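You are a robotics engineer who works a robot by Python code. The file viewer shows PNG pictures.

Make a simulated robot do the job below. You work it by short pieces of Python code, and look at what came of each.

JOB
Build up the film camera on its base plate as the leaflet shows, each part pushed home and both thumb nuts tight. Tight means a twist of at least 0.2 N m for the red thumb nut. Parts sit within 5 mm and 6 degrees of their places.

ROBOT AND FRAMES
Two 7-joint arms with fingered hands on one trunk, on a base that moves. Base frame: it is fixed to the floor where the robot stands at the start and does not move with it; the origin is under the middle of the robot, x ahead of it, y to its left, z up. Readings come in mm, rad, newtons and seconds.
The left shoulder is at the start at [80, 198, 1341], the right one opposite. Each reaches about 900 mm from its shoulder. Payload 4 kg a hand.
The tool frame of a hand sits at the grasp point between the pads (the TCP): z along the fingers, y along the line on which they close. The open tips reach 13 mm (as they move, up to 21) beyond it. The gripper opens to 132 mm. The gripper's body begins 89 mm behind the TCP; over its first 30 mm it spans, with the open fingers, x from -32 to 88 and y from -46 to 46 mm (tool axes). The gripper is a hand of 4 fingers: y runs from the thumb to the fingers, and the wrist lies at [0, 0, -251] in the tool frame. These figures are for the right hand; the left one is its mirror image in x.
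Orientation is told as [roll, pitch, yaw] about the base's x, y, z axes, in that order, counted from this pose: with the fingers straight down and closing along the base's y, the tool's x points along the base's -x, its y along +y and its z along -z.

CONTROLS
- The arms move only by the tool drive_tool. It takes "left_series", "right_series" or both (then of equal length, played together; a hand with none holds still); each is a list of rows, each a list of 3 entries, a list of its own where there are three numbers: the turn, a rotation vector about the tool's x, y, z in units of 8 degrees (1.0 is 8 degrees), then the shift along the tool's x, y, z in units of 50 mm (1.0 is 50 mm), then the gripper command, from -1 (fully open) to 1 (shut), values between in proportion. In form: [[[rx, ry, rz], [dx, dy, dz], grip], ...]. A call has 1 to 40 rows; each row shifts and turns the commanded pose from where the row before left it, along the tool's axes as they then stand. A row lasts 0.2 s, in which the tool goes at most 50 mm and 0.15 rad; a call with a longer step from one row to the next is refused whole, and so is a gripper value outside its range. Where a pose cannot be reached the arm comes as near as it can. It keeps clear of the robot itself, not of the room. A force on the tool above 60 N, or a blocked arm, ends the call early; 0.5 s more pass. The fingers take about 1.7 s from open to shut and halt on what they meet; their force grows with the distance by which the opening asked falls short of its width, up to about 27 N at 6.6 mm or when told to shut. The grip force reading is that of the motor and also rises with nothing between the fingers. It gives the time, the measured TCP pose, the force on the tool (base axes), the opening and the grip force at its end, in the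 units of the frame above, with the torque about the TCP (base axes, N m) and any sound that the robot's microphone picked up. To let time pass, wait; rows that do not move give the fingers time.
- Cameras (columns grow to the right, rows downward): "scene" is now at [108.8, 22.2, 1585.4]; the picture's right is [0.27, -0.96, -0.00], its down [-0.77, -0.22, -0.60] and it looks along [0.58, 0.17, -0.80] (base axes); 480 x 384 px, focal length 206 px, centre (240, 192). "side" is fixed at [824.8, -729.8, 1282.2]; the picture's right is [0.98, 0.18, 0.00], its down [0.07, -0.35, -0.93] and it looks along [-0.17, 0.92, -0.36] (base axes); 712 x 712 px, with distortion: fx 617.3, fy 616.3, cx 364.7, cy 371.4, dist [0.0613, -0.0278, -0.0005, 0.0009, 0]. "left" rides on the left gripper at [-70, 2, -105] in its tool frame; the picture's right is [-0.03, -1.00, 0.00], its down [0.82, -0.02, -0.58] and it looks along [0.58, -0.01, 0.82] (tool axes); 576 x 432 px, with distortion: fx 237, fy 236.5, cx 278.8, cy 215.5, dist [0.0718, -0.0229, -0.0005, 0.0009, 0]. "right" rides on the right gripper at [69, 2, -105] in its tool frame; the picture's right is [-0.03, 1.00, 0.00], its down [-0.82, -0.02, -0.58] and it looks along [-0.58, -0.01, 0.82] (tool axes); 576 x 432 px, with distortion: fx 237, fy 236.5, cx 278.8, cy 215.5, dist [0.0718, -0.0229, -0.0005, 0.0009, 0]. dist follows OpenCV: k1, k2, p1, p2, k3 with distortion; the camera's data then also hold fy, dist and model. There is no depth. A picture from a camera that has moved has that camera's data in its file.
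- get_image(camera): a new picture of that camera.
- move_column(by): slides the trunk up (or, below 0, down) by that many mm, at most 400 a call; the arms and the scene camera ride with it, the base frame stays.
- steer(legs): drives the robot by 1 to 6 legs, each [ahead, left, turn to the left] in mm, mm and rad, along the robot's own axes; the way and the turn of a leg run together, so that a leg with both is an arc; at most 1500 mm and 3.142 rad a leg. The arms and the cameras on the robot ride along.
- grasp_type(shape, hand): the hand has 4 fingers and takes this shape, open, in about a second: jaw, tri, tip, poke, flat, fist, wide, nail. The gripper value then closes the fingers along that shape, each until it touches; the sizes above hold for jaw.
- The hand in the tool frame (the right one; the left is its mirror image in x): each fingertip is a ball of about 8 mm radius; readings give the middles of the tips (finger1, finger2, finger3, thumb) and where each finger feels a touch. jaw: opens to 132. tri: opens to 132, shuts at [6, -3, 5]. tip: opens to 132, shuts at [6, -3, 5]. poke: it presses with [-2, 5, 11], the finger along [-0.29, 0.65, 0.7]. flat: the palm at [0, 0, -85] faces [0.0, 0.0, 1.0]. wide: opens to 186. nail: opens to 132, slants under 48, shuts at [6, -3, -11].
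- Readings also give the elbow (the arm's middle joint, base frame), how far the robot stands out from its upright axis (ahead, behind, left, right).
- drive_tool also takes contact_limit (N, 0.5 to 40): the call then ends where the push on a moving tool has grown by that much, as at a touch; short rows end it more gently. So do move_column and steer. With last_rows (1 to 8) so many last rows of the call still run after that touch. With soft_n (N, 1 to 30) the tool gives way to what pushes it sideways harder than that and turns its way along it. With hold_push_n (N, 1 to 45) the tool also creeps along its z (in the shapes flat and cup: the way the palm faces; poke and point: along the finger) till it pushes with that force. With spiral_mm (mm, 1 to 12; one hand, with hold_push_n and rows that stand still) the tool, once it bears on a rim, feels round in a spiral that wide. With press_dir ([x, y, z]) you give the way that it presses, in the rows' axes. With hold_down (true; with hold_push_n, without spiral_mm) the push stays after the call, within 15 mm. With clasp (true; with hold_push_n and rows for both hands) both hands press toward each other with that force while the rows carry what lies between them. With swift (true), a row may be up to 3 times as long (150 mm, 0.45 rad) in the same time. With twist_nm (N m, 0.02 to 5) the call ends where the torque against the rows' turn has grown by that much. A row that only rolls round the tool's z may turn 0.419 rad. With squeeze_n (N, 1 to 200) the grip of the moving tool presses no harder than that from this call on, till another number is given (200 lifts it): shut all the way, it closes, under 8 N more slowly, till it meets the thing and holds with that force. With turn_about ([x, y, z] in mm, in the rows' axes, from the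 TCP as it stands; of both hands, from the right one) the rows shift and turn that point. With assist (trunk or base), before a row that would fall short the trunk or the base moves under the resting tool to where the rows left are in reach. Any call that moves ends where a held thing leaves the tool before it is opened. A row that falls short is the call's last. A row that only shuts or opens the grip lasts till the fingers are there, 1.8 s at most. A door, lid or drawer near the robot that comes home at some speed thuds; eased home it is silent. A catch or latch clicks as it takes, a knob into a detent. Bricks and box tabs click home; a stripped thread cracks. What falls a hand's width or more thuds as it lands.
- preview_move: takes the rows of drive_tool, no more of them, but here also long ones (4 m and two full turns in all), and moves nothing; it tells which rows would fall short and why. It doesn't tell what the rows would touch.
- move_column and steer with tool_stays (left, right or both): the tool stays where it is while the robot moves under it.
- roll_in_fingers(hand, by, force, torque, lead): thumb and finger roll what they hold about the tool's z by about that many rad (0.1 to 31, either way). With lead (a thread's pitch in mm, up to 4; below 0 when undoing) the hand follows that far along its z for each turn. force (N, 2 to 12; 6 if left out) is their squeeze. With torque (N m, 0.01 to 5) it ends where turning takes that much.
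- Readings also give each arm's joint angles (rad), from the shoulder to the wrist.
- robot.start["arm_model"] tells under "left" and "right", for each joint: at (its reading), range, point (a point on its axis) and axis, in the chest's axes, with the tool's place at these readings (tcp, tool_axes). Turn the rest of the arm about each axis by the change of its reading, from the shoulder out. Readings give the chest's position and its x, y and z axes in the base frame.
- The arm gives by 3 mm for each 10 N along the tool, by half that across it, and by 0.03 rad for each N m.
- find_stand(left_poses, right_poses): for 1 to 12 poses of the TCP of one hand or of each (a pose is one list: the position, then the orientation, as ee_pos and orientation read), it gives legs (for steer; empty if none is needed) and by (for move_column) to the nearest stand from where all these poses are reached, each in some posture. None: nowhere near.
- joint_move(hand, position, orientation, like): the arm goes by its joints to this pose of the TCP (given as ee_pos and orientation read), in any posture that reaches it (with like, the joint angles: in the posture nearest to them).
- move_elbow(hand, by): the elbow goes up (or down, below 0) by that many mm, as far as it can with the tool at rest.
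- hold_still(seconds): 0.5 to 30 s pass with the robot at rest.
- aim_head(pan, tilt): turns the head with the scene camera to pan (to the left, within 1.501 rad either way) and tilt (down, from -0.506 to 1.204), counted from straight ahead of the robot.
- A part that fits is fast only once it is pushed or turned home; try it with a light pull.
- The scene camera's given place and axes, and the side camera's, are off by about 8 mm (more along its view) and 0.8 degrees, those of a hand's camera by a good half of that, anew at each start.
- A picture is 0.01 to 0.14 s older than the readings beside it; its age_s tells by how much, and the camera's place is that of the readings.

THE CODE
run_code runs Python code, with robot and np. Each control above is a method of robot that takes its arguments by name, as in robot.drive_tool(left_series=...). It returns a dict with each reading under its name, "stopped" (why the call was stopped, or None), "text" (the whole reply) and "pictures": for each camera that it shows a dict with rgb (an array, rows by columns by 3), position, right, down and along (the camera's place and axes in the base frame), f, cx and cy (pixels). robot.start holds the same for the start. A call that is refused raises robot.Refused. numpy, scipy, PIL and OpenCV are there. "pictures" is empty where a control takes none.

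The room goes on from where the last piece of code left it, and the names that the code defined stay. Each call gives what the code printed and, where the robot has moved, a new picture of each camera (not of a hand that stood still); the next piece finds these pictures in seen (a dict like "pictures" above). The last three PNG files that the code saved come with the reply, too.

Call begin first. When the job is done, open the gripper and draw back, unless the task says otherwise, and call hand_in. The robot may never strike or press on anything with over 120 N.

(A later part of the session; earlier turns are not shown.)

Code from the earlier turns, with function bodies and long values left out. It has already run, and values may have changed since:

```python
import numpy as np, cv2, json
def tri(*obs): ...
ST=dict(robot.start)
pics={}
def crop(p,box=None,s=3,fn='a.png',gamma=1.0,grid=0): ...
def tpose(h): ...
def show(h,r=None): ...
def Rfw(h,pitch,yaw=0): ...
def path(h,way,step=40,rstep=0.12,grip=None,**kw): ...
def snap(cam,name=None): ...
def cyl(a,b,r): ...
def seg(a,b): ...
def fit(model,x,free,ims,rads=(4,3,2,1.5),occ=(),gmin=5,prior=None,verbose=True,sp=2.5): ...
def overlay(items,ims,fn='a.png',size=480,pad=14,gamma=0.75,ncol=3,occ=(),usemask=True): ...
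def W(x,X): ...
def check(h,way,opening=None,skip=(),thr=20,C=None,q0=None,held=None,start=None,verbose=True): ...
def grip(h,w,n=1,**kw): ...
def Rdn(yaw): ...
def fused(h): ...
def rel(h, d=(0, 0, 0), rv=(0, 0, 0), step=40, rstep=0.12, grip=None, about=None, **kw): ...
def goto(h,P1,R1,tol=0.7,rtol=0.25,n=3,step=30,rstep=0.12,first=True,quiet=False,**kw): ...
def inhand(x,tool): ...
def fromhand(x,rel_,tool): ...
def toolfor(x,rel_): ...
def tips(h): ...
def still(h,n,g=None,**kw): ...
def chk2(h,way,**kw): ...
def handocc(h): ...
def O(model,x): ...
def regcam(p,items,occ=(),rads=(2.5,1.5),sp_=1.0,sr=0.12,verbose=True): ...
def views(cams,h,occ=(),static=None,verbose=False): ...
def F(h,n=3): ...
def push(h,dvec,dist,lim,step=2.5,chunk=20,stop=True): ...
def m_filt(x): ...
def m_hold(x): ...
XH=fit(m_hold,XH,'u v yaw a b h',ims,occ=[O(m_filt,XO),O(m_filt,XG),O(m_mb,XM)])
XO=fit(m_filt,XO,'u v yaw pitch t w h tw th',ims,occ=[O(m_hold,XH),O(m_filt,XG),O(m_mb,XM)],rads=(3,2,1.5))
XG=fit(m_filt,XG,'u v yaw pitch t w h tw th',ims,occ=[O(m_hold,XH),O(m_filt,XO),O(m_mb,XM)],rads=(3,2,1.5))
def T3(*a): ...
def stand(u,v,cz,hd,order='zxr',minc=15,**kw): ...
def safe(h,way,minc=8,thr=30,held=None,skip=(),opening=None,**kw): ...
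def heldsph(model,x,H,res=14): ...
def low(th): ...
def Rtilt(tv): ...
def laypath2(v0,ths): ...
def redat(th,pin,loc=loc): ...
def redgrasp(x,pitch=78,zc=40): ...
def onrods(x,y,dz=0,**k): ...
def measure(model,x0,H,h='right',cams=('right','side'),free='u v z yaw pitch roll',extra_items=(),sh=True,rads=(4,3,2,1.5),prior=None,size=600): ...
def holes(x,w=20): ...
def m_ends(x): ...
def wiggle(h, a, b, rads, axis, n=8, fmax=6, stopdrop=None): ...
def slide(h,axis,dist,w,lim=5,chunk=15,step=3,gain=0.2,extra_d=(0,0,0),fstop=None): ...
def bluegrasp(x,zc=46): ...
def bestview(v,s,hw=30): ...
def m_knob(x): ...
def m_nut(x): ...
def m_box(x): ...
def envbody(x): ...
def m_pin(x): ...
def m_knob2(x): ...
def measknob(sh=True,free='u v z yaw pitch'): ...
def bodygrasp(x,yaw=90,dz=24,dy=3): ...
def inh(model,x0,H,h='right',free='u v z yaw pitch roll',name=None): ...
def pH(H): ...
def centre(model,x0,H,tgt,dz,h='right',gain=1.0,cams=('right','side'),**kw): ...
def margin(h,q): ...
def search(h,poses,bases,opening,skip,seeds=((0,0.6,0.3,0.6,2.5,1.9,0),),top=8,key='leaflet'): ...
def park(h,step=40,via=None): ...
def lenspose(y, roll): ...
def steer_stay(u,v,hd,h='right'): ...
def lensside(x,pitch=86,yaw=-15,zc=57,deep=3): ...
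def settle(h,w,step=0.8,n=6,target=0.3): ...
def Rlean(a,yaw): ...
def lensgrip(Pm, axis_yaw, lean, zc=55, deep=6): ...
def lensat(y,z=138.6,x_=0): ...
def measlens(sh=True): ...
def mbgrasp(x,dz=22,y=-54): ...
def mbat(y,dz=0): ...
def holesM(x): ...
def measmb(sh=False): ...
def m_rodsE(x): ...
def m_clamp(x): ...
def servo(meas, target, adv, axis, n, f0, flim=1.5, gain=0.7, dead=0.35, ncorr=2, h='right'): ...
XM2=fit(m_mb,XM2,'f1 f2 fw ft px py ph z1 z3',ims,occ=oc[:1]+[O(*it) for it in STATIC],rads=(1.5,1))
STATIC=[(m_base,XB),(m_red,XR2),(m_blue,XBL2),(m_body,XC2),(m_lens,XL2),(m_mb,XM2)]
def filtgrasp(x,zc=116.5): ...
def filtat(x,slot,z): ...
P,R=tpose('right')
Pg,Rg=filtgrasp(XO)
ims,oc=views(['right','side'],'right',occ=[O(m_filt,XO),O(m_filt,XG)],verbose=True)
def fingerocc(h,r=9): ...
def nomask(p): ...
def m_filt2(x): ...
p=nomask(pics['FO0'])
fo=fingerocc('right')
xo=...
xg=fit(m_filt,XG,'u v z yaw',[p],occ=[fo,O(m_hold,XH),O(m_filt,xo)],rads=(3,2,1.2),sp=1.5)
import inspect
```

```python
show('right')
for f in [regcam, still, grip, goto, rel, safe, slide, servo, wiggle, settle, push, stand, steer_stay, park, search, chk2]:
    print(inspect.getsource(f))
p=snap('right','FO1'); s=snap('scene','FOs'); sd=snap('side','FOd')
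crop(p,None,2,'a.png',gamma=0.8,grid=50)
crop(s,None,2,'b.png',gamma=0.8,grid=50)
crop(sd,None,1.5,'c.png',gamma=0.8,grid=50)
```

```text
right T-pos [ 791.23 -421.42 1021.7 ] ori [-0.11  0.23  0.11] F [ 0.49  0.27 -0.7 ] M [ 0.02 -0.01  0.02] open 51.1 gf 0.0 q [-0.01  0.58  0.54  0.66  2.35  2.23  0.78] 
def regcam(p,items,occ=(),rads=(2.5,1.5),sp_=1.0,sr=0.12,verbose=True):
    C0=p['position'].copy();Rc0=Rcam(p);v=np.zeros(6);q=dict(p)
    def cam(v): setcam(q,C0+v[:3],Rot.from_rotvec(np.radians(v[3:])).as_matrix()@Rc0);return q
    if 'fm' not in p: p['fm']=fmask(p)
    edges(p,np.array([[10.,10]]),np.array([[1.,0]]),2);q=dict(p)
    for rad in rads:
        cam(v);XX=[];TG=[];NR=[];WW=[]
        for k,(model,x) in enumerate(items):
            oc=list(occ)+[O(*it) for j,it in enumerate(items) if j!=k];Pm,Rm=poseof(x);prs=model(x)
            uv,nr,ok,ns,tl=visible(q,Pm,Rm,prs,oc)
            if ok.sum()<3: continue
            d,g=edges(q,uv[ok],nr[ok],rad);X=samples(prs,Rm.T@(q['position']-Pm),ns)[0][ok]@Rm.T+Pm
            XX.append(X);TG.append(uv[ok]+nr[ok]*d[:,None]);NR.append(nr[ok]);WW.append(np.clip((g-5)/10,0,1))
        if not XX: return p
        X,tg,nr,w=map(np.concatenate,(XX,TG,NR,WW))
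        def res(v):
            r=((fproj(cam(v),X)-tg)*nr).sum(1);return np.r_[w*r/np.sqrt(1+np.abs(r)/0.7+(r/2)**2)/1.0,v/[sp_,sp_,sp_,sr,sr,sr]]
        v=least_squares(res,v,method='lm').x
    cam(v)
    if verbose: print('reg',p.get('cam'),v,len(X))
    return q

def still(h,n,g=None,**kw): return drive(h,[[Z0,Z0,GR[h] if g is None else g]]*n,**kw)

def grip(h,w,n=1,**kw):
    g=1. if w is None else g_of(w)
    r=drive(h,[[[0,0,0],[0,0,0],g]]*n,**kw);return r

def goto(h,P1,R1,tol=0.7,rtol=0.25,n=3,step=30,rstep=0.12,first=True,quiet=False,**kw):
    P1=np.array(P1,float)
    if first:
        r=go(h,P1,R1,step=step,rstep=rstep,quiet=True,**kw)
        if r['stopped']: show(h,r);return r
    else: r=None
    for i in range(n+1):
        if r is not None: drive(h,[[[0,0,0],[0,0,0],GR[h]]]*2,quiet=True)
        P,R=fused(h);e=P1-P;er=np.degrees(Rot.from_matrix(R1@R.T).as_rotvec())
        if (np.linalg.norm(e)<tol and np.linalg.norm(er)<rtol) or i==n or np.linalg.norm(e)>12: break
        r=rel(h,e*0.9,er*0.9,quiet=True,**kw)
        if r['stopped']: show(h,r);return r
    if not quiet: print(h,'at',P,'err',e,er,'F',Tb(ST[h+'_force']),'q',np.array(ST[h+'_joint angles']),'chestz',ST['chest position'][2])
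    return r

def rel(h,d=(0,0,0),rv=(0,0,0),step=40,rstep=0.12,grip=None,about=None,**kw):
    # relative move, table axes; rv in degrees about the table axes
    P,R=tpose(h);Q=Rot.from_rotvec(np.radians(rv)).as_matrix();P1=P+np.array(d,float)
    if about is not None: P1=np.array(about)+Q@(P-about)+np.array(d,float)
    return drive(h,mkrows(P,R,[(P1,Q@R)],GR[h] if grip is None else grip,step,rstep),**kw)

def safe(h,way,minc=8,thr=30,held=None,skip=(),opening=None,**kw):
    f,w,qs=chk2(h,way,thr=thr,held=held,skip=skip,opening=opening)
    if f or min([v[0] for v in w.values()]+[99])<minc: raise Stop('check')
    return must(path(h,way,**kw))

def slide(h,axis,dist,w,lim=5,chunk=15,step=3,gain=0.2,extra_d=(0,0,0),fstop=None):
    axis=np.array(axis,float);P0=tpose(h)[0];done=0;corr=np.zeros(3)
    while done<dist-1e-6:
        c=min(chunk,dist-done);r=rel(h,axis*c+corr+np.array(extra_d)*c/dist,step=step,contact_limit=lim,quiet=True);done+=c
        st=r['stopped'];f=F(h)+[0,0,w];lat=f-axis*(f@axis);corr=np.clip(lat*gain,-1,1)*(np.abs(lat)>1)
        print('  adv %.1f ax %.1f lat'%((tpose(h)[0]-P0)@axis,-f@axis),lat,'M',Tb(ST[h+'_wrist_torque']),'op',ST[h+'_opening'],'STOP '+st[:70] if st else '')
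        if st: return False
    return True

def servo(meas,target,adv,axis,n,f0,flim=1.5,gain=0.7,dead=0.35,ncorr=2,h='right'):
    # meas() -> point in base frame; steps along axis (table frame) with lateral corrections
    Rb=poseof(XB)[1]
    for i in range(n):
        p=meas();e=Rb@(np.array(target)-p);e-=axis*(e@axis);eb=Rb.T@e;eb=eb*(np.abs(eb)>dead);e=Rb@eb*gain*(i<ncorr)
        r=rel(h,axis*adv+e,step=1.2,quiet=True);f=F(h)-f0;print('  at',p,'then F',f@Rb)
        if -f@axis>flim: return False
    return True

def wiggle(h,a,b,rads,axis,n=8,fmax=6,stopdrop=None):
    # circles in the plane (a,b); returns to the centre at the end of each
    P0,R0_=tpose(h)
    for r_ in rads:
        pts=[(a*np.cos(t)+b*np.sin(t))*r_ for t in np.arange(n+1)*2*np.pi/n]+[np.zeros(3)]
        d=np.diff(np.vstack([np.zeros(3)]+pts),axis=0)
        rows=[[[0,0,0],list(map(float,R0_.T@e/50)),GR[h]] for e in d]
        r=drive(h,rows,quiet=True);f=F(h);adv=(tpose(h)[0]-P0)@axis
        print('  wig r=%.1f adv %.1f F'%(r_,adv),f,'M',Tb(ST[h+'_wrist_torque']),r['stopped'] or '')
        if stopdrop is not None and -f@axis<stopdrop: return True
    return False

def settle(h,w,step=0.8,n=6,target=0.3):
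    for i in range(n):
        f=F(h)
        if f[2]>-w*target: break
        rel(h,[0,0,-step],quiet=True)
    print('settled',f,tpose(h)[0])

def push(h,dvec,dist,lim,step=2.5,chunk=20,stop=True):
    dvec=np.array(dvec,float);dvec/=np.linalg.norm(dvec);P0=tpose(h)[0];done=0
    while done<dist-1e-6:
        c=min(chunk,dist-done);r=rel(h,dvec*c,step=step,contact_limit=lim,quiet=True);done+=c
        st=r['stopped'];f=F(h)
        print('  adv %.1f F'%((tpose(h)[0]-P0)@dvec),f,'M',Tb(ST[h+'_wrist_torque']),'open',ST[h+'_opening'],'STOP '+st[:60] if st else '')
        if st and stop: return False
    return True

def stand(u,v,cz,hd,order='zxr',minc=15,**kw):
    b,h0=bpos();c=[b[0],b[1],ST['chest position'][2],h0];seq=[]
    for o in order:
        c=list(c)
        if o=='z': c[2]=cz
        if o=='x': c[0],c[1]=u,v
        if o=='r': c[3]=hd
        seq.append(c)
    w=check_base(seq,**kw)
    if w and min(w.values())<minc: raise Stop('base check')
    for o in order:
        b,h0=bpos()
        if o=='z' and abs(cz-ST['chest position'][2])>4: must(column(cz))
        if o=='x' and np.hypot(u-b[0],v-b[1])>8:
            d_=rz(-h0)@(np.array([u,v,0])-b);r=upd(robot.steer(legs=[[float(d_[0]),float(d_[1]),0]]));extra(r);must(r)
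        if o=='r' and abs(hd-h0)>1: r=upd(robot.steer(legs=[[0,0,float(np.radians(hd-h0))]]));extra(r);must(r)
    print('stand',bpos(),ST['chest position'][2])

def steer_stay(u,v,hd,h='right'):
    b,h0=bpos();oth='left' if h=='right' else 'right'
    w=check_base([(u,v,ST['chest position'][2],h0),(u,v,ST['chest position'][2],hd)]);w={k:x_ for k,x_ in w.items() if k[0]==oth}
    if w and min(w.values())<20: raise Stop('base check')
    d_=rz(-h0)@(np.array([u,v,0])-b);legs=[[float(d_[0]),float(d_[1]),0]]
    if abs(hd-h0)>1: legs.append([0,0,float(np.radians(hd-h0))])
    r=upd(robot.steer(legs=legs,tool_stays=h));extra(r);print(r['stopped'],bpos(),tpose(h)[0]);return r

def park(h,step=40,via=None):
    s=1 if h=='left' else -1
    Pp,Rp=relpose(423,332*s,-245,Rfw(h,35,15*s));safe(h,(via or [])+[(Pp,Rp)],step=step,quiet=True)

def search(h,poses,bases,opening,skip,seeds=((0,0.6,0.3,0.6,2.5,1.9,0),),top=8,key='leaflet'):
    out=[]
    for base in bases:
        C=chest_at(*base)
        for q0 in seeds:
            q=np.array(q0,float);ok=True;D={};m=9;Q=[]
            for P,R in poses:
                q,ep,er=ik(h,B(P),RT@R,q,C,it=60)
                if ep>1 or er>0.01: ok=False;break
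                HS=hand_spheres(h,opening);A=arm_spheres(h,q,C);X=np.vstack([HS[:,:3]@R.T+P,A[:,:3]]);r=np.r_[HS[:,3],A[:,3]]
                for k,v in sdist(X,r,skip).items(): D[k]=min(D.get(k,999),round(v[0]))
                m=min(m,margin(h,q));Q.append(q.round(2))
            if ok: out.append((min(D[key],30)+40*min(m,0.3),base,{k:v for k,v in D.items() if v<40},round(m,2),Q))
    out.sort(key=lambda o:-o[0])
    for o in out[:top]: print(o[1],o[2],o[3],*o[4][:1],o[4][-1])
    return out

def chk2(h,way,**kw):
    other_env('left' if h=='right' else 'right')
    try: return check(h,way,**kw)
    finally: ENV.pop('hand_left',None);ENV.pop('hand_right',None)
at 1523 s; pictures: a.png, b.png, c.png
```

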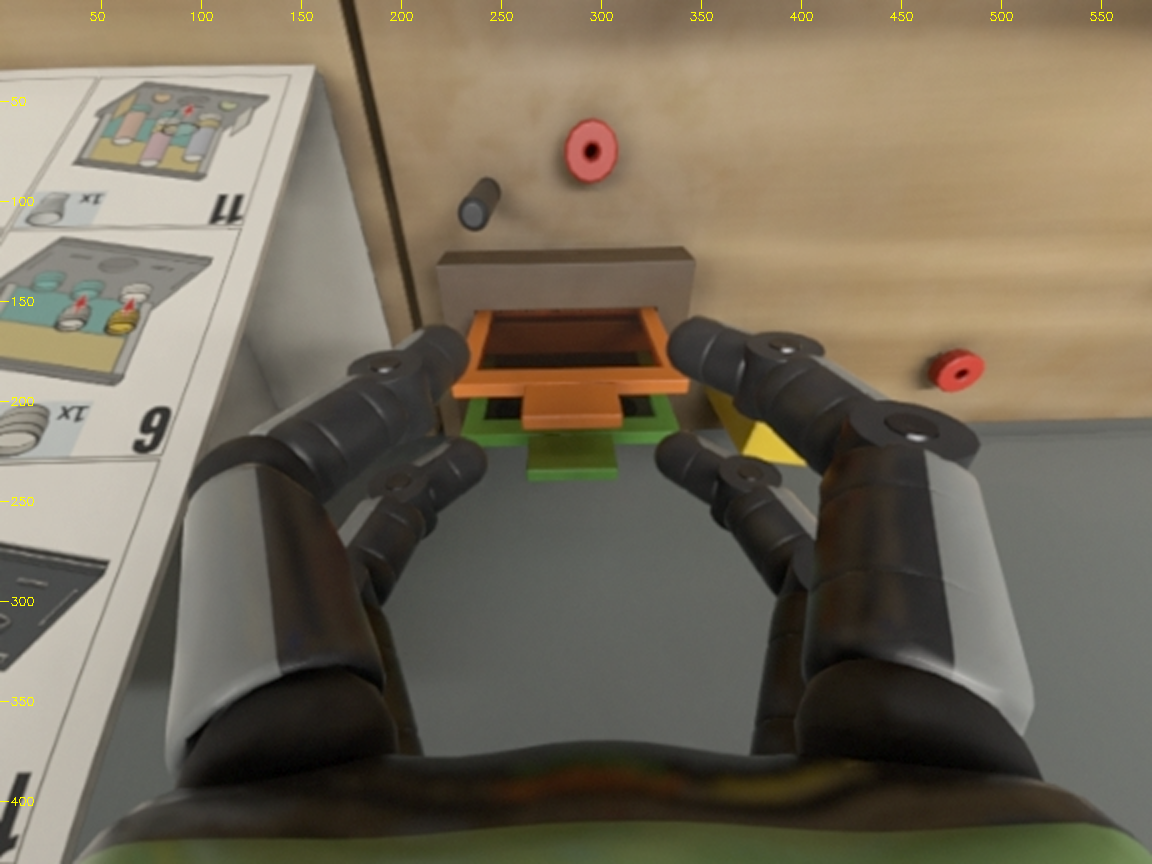

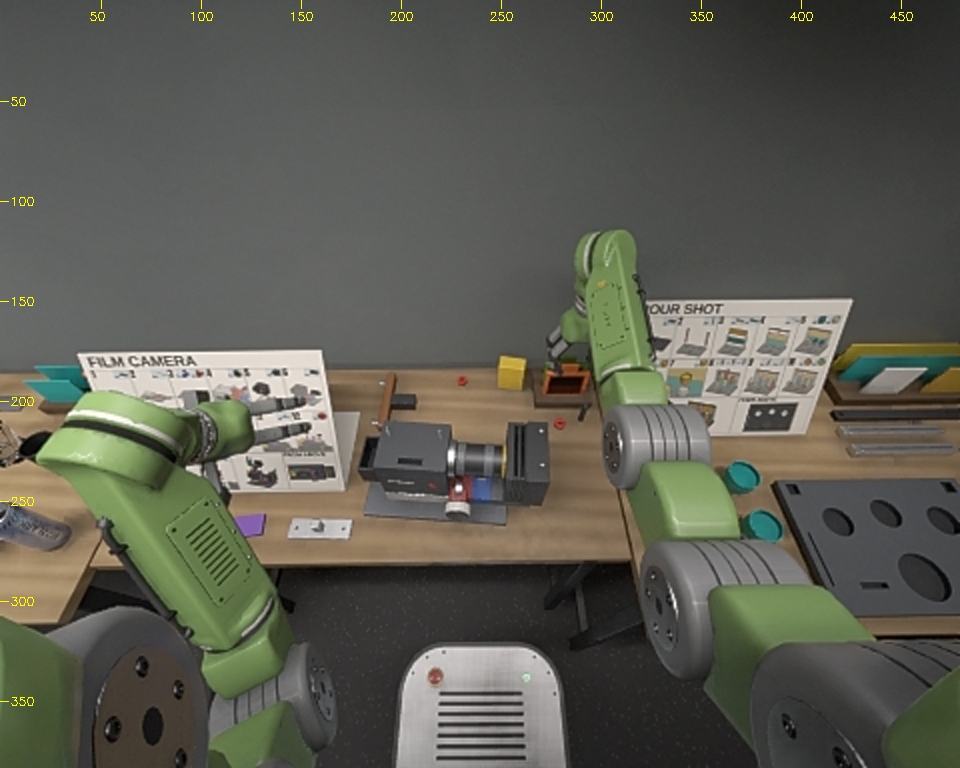

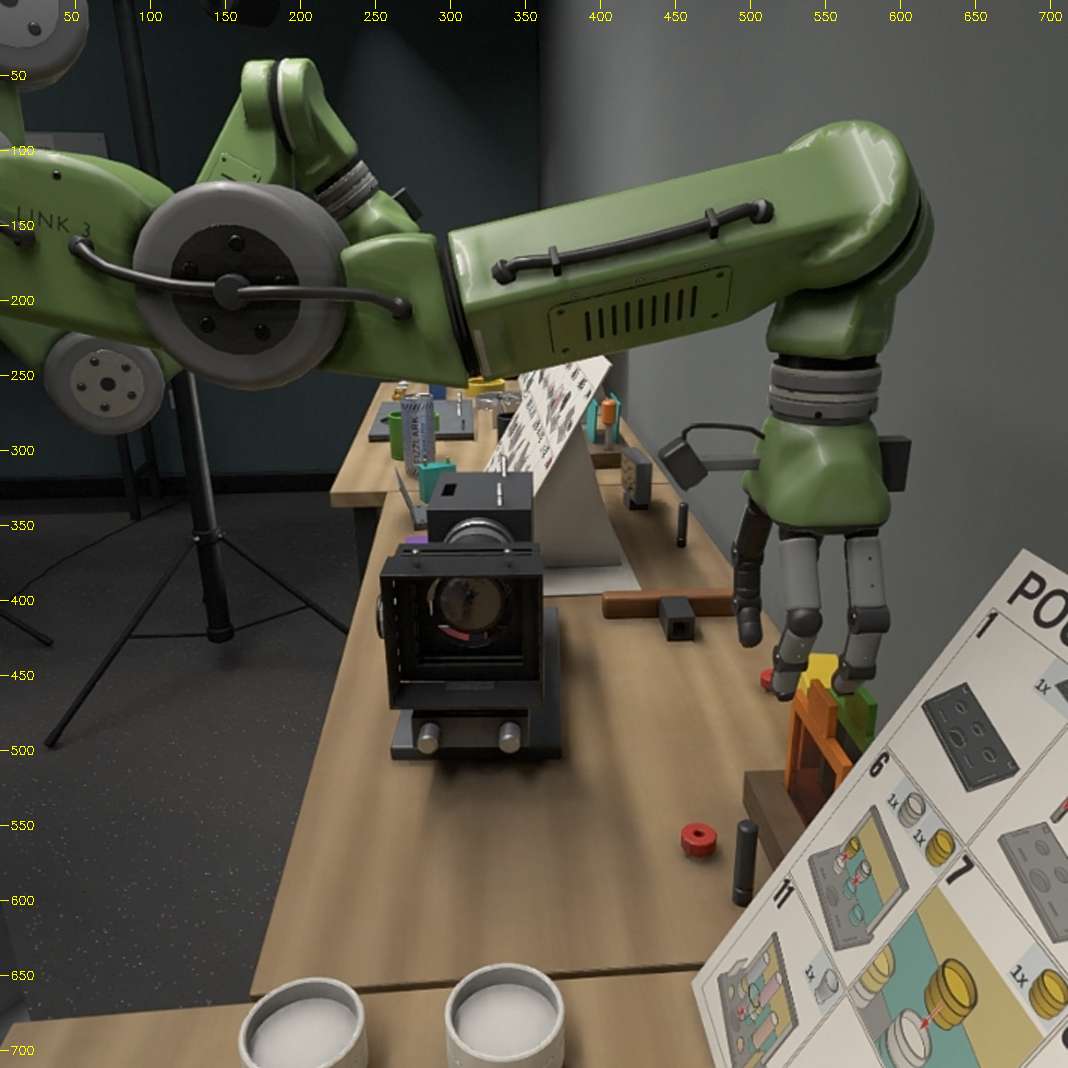

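```python
sd=regcam(sd,STATIC,[handocc('right')]);pics['FOd']=sd
crop(p,(215,145,355,250),8,'a.png',gamma=0.8,grid=10)
crop(sd,(505,430,595,540),10,'b.png',gamma=0.7,grid=10)
overlay([(m_filt,XO),(m_filt,XG),(m_hold,XH)],[p,sd],'c.png',size=600,usemask=False)
```

```text
reg side [ 0.39 -0.92  0.57 -0.02  0.08 -0.07] 1212
at 1523 s; pictures: a.png, b.png, c.png
```

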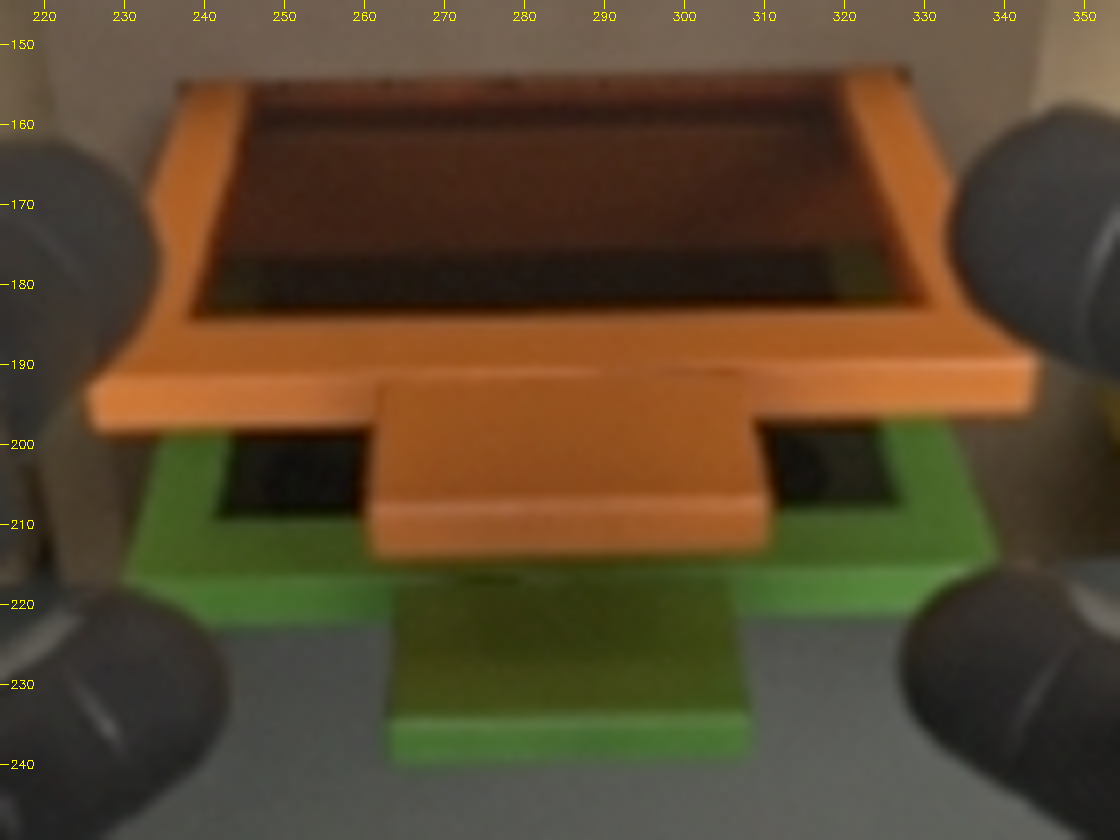

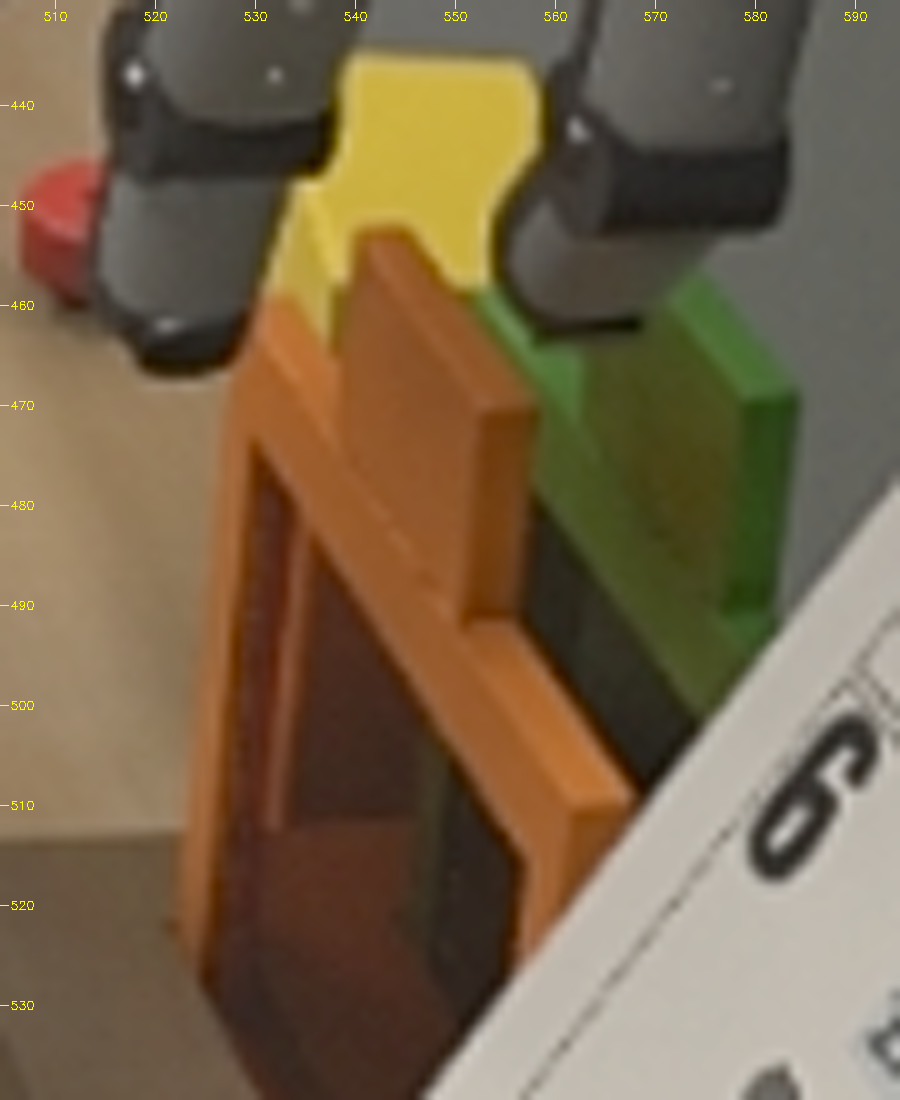

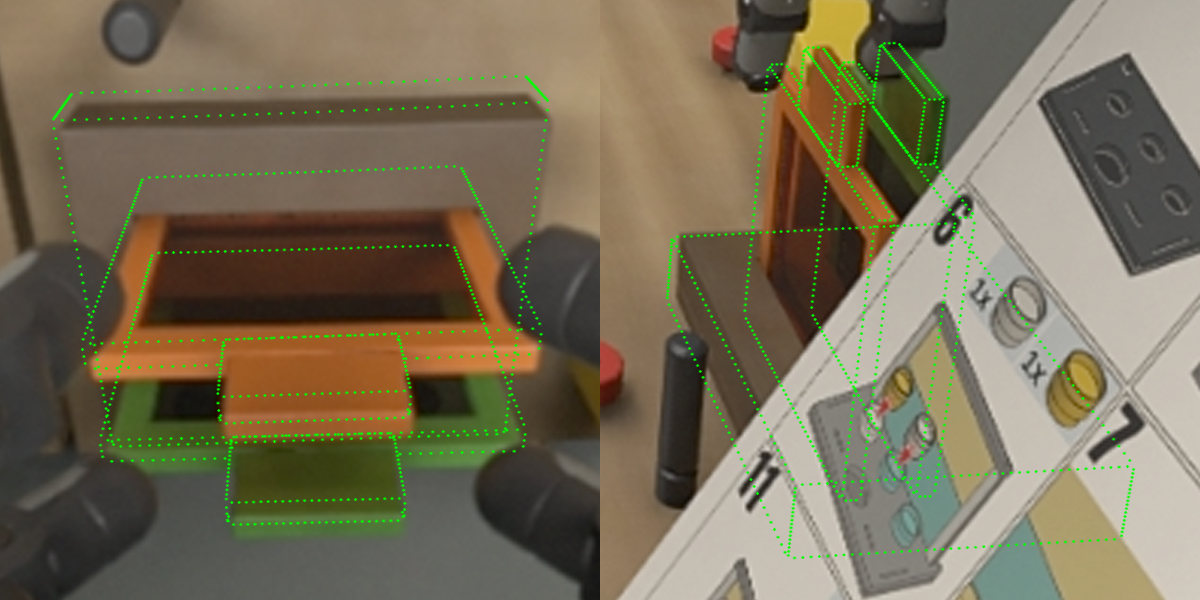

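```python
for a,b in [((260.5,207.3),(552.5,470.5)),((261,214.3),(558,470)),((311,206.3),(540,452.7)),((310.5,213.3),(545.3,452.3)),((225.5,192.3),(561.5,510.3)),((226,198.5),(568,509.7)),((263,234.3),(579,469)),((263.3,239.8),(584.3,468.5))]:
    print(T3(('FO1',*a),('FOd',*b)))
xo=fit(m_filt,dict(XO,u=812.3,v=-420,z=864),'u v z yaw',[p,sd],rads=(2,1.5,1),occ=[handocc('right'),O(m_hold,XH)],prior=dict(u=3,v=3,z=3,yaw=1))
xg=fit(m_filt,dict(XG,u=836.5,v=-420,z=864),'u v z yaw',[p,sd],rads=(2,1.5,1),occ=[handocc('right'),O(m_hold,XH),O(m_filt,xo)],prior=dict(u=3,v=3,z=3,yaw=1))
overlay([(m_filt,xo),(m_filt,xg)],[p,sd],'c.png',size=600,usemask=False,occ=[O(m_hold,XH)])
print(tips('right'))
```

```text
(array([ 809.67, -437.56,  989.65]), [0.6, 0.6])
(array([ 815.08, -437.56,  990.11]), [0.9, 0.9])
(array([ 810.64, -401.58,  988.8 ]), [0.5, 0.5])
(array([ 816.09, -401.72,  989.24]), [0.8, 0.8])
(array([ 809.81, -466.52,  965.57]), [1.0, 1.0])
(array([ 815.4 , -466.9 ,  966.11]), [0.8, 0.8])
(array([ 834.65, -437.37,  989.89]), [0.4, 0.4])
(array([ 839.7 , -437.44,  990.32]), [0.5, 0.5])
u=812.6(0.2) v=-419.8(0.2) z=864.7(0.4) yaw=-0.7(0.2) | n,med: [(114, 0.43), (121, 0.53)]
u=836.9(0.3) v=-419.8(0.3) z=864.3(0.4) yaw=-1.2(0.4) | n,med: [(98, 0.42), (69, 0.51)]
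tips [[18.3, 33.4, 5.5], [-17.6, 34.0, 4.6], [-18.1, -32.9, 4.6], [18.4, -34.0, 6.4]] touch None
None
at 1523 s; pictures: c.png
```

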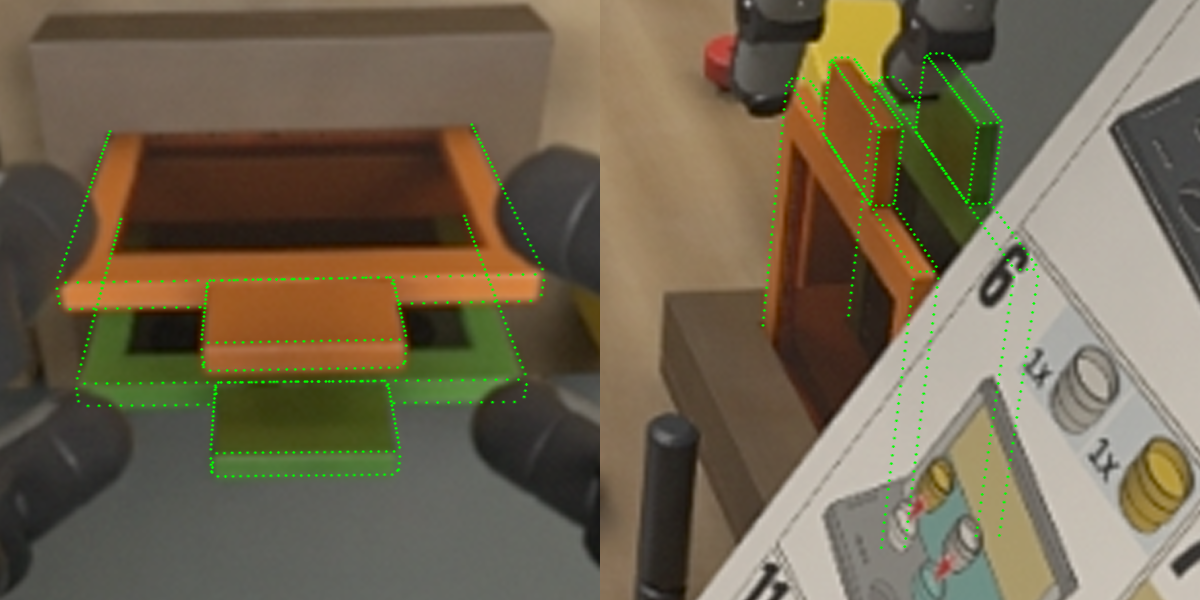

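```python
XO=dict(xo,yaw=-0.4);XG=dict(xg,yaw=-0.6)
Pg,Rg=filtgrasp(XO);print(Pg)
goto('right',Pg+[0,0,12],Rg,step=10,n=1)
goto('right',Pg,Rg,step=4,n=1,contact_limit=3)
p=snap('right','FO2');sd=regcam(snap('side'),STATIC,[handocc('right')])
x=fit(m_filt,XO,'u v z yaw',[p,sd],rads=(2,1.5,1),occ=[handocc('right'),O(m_hold,XH)],prior=dict(u=3,v=3,z=3,yaw=1))
P,R=fused('right');print('tab centre in tool',R.T@(W(x,[0,0,116.5])-P));tips('right')
crop(p,(190,130,390,280),5,'a.png',gamma=0.8,grid=10)
crop(sd,(490,430,610,550),8,'b.png',gamma=0.7,grid=10)
```

```text
[ 794.68 -419.7   986.2 ]
right at [ 795.51 -418.64  998.68] err [-0.83 -1.06 -0.48] [ 0.25  0.13 -0.05] F [-0.16  0.15  0.  ] q [-0.01  0.61  0.46  0.65  2.4   2.13  0.84] chestz 1427.6
right at [ 794.47 -418.48  986.57] err [ 0.2  -1.23 -0.37] [ 0.2  -0.01 -0.04] F [0.33 0.43 0.  ] q [-0.02  0.62  0.42  0.65  2.43  2.09  0.87] chestz 1427.6
reg side [ 0.39 -0.91  0.59 -0.02  0.07 -0.07] 1212
u=812.8(0.3) v=-419.7(0.2) z=862.2(0.4) yaw=-0.3(0.3) | n,med: [(77, 0.32), (66, 0.53)]
tab centre in tool [-18.42  -1.06   7.84]
tips [[18.3, 33.4, 5.5], [-17.6, 34.0, 4.6], [-18.1, -32.9, 4.6], [18.4, -34.0, 6.4]] touch None
at 1529 s; pictures: scene, right, side, a.png, b.png
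```

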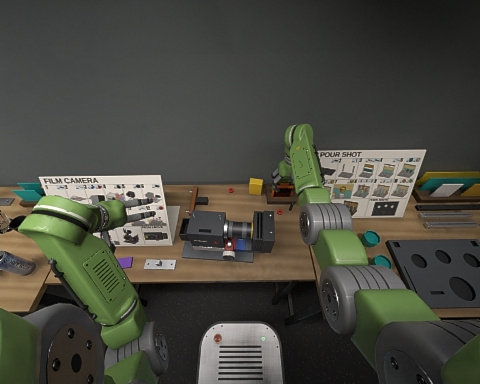

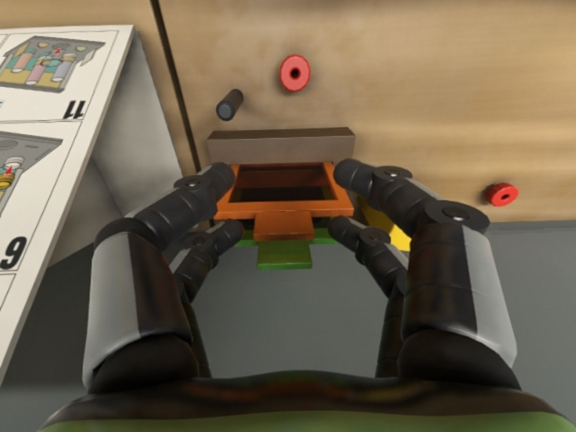

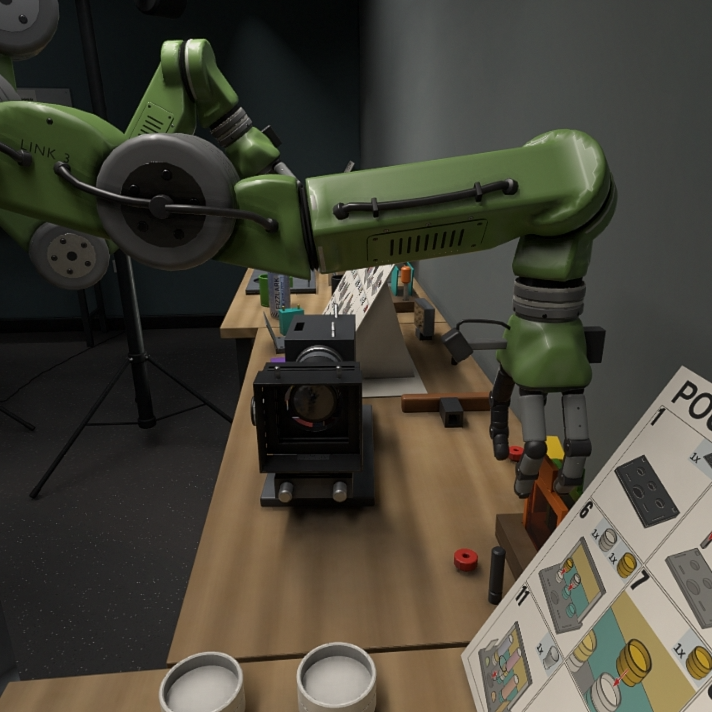

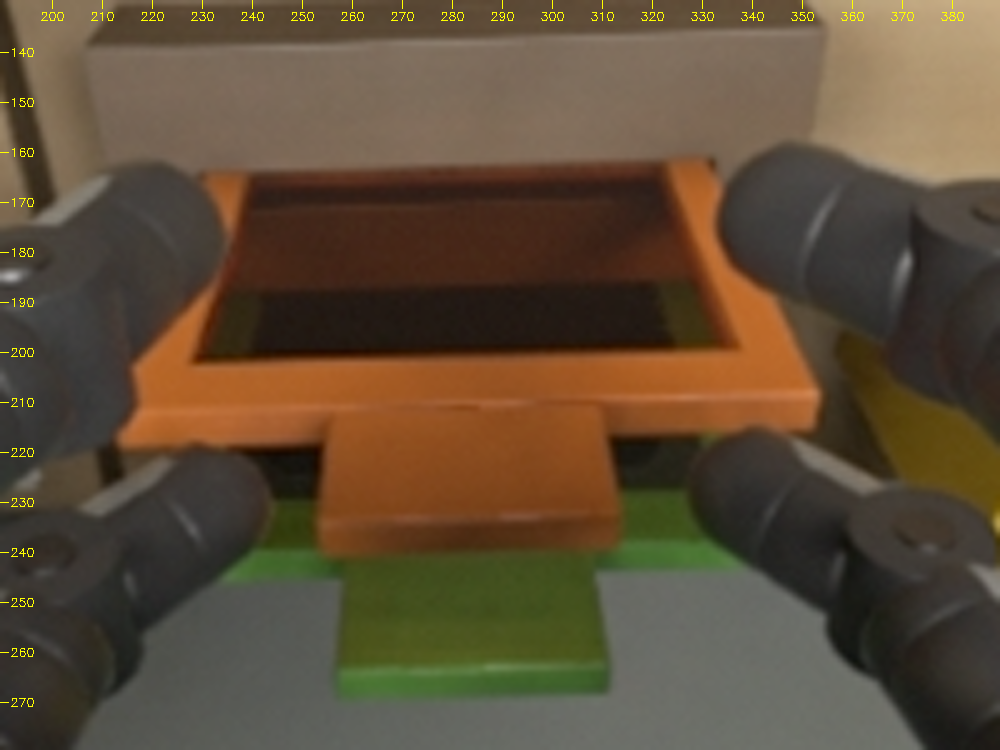

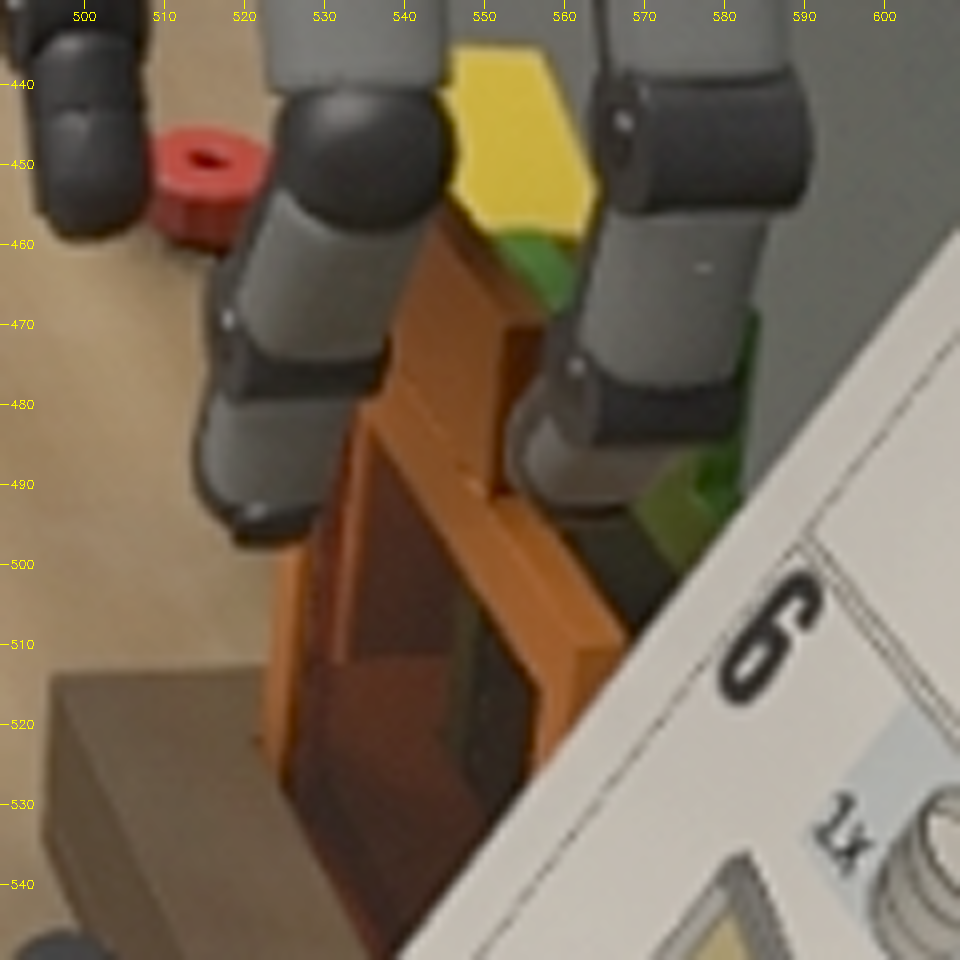

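```python
rel('right',[0,-1,-1.2],quiet=True)
r=grip('right',None,n=2,squeeze_n=8);show('right',r);tips('right')
p=snap('right','FO3');sd=regcam(snap('side'),STATIC,[handocc('right')])
crop(p,(190,130,390,280),5,'a.png',gamma=0.8,grid=10)
crop(sd,(490,430,610,550),8,'b.png',gamma=0.7,grid=10)
```

```text
right T-pos [ 794.73 -418.99  985.3 ] ori [-0.11  0.06 -0.4 ] F [ 0.81  0.29 -1.  ] M [-0.    0.03 -0.01] open 6.2 gf 7.7 q [-0.01  0.63  0.41  0.65  2.43  2.09  0.87] 
right T-pos [ 794.73 -418.99  985.3 ] ori [-0.11  0.06 -0.4 ] F [ 0.81  0.29 -1.  ] M [-0.    0.03 -0.01] open 6.2 gf 7.7 q [-0.01  0.63  0.41  0.65  2.43  2.09  0.87] 
tips [[17.3, 7.7, 4.2], [-17.9, 23.2, 5.1], [-17.7, -23.9, 4.3], [19.5, -2.3, 4.8]] touch [None, [-17.4, 18.2, 4.7], [-18.5, -18.1, 4.8], None]
reg side [ 0.43 -0.82  0.63 -0.02  0.07 -0.07] 1212
at 1536 s; pictures: scene, right, side, a.png, b.png
```

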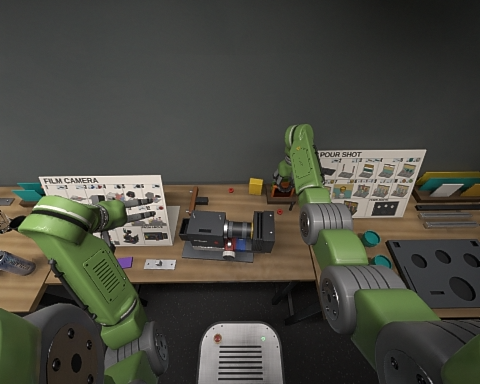

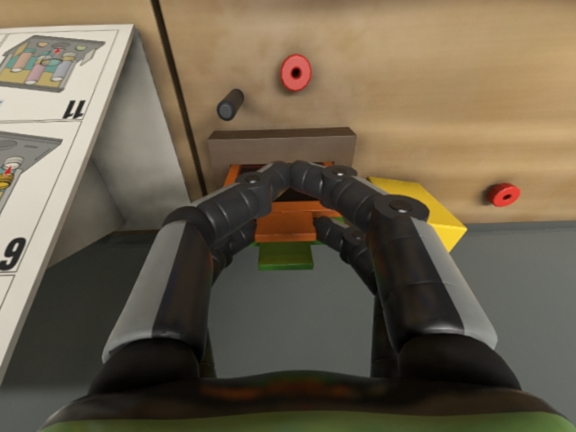

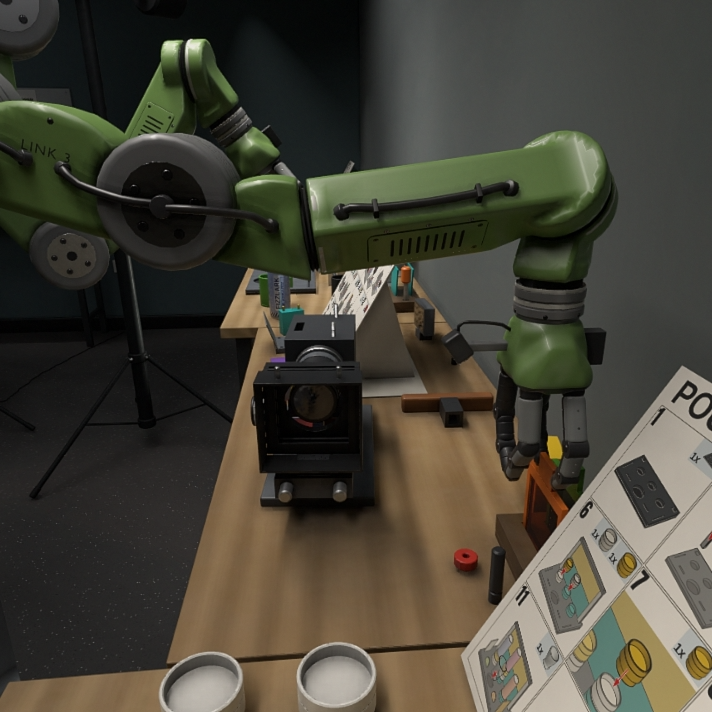

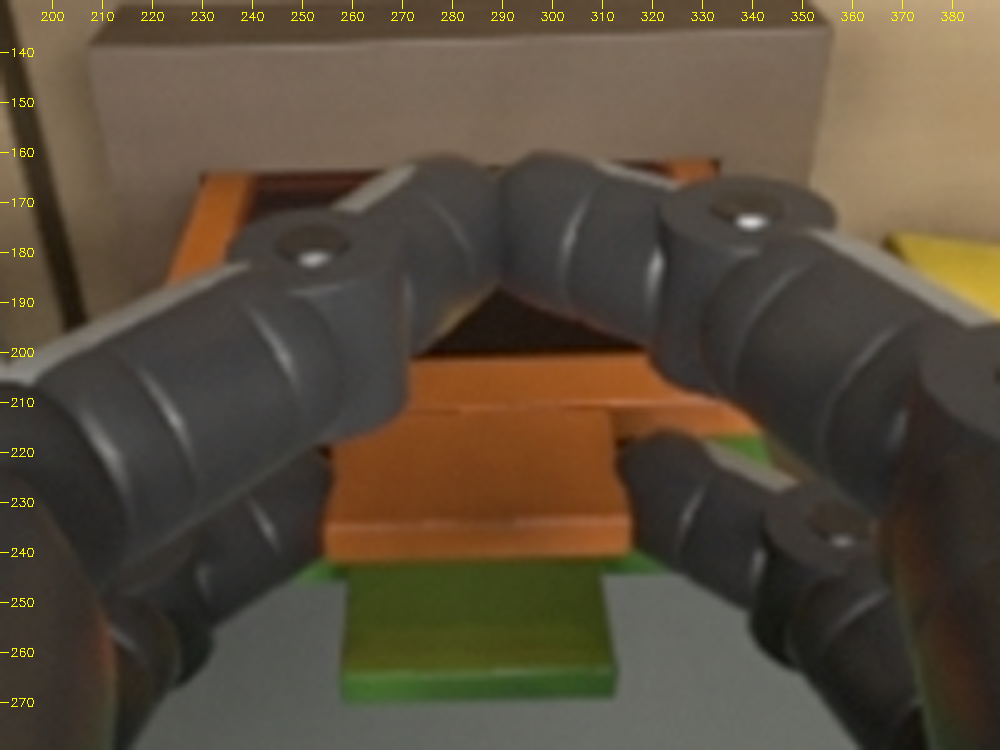

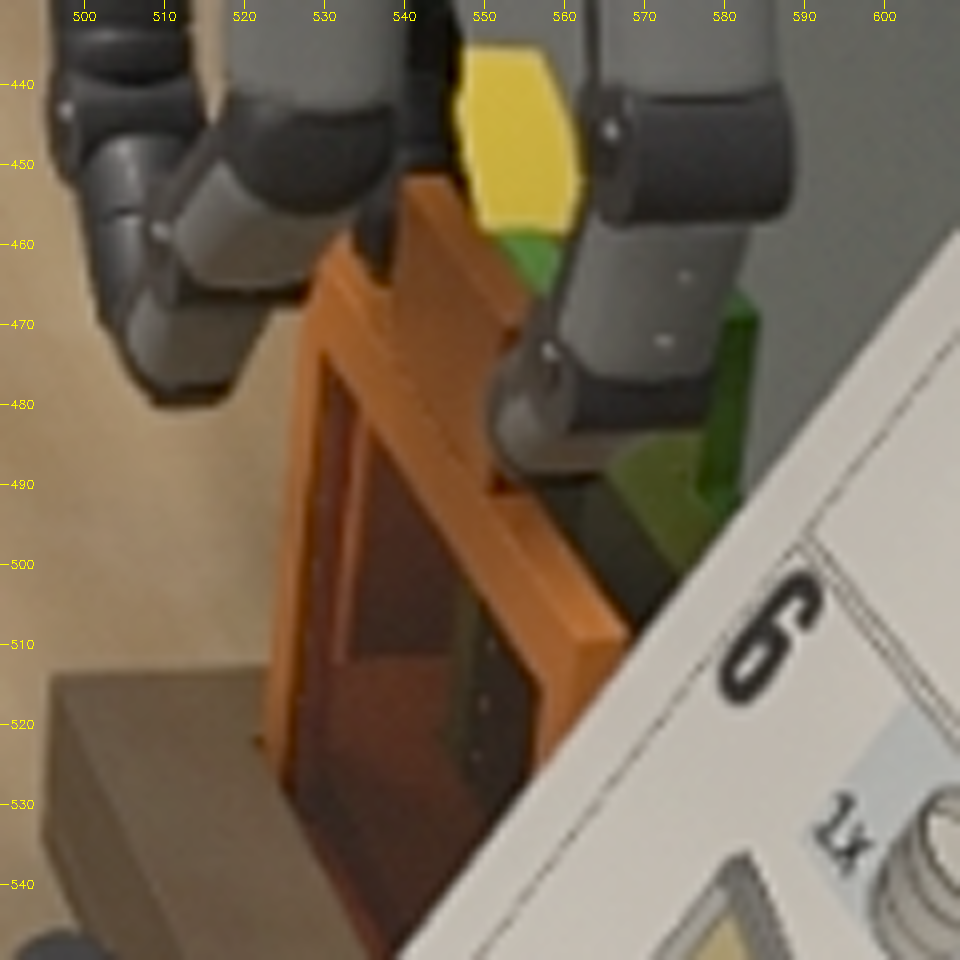

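```python
HO=inhand(dict(XO,z=863.5),*fused('right')) if False else None
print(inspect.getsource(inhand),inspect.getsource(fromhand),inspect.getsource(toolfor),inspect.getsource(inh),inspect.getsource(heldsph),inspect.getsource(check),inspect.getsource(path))
r=grip('right',None,n=2,squeeze_n=10,quiet=True)
PRg=fused('right')
r=rel('right',[0,0,10],step=3,quiet=True);print(F('right'));tips('right')
r=still('right',8,quiet=True);tips('right');print(F('right'))
p=snap('right','FO4');sd=regcam(snap('side'),STATIC,[handocc('right')])
crop(p,(190,130,390,280),5,'a.png',gamma=0.8,grid=10)
crop(sd,(490,420,610,540),8,'b.png',gamma=0.7,grid=10)
```

```text
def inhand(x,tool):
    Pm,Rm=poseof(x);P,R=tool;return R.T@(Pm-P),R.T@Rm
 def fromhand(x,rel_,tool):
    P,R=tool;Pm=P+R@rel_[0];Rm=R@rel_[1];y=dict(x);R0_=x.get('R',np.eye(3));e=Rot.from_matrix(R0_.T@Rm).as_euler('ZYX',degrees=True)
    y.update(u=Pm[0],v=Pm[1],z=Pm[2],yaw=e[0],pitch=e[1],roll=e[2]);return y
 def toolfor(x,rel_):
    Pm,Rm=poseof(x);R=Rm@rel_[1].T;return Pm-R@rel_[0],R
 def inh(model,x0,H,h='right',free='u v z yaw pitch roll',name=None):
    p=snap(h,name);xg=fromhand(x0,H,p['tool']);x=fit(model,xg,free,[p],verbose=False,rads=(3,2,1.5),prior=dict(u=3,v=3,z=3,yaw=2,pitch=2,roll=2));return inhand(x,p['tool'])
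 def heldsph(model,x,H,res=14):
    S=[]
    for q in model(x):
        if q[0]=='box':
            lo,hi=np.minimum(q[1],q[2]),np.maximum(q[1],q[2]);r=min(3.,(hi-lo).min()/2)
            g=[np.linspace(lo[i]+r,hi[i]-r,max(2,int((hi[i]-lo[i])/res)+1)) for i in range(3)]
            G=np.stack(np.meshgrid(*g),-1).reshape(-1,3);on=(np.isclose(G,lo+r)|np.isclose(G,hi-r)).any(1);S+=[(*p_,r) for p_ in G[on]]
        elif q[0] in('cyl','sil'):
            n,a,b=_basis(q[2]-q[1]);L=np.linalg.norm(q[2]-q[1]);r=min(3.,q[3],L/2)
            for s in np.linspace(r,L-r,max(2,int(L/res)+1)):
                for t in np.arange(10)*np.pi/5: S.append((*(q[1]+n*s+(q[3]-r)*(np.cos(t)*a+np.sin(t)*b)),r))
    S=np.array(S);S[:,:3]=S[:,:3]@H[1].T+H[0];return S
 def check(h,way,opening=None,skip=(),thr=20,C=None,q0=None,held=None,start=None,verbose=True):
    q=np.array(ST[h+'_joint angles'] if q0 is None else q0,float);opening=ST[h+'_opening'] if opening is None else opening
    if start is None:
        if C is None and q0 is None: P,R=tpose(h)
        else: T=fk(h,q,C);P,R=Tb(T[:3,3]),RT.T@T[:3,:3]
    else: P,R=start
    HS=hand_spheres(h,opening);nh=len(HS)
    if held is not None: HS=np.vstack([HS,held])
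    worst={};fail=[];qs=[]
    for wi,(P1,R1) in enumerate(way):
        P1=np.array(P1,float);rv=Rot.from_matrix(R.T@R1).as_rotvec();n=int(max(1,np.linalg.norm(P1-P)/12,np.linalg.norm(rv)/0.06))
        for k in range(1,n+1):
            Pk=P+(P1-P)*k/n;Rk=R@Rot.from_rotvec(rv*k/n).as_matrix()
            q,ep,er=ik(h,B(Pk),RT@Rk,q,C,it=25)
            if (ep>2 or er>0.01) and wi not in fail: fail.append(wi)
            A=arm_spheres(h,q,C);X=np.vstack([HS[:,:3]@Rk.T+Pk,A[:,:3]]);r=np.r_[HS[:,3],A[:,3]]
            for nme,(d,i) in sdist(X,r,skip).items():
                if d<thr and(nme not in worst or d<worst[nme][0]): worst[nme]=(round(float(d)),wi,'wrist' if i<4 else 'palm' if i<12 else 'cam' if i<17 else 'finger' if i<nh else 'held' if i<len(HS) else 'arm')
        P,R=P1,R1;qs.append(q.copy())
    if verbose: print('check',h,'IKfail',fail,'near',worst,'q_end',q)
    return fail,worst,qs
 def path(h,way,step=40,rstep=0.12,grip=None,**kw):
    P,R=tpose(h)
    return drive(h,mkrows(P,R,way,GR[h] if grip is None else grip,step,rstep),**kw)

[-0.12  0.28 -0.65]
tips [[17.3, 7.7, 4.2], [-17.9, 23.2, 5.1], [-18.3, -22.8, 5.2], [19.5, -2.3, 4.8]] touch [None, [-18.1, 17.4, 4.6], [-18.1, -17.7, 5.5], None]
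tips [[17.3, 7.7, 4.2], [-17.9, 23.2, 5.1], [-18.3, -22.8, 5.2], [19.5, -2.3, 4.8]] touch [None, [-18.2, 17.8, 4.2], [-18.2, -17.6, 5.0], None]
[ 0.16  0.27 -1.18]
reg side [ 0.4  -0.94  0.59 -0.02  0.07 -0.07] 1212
at 1546 s; pictures: scene, right, side, a.png, b.png
```

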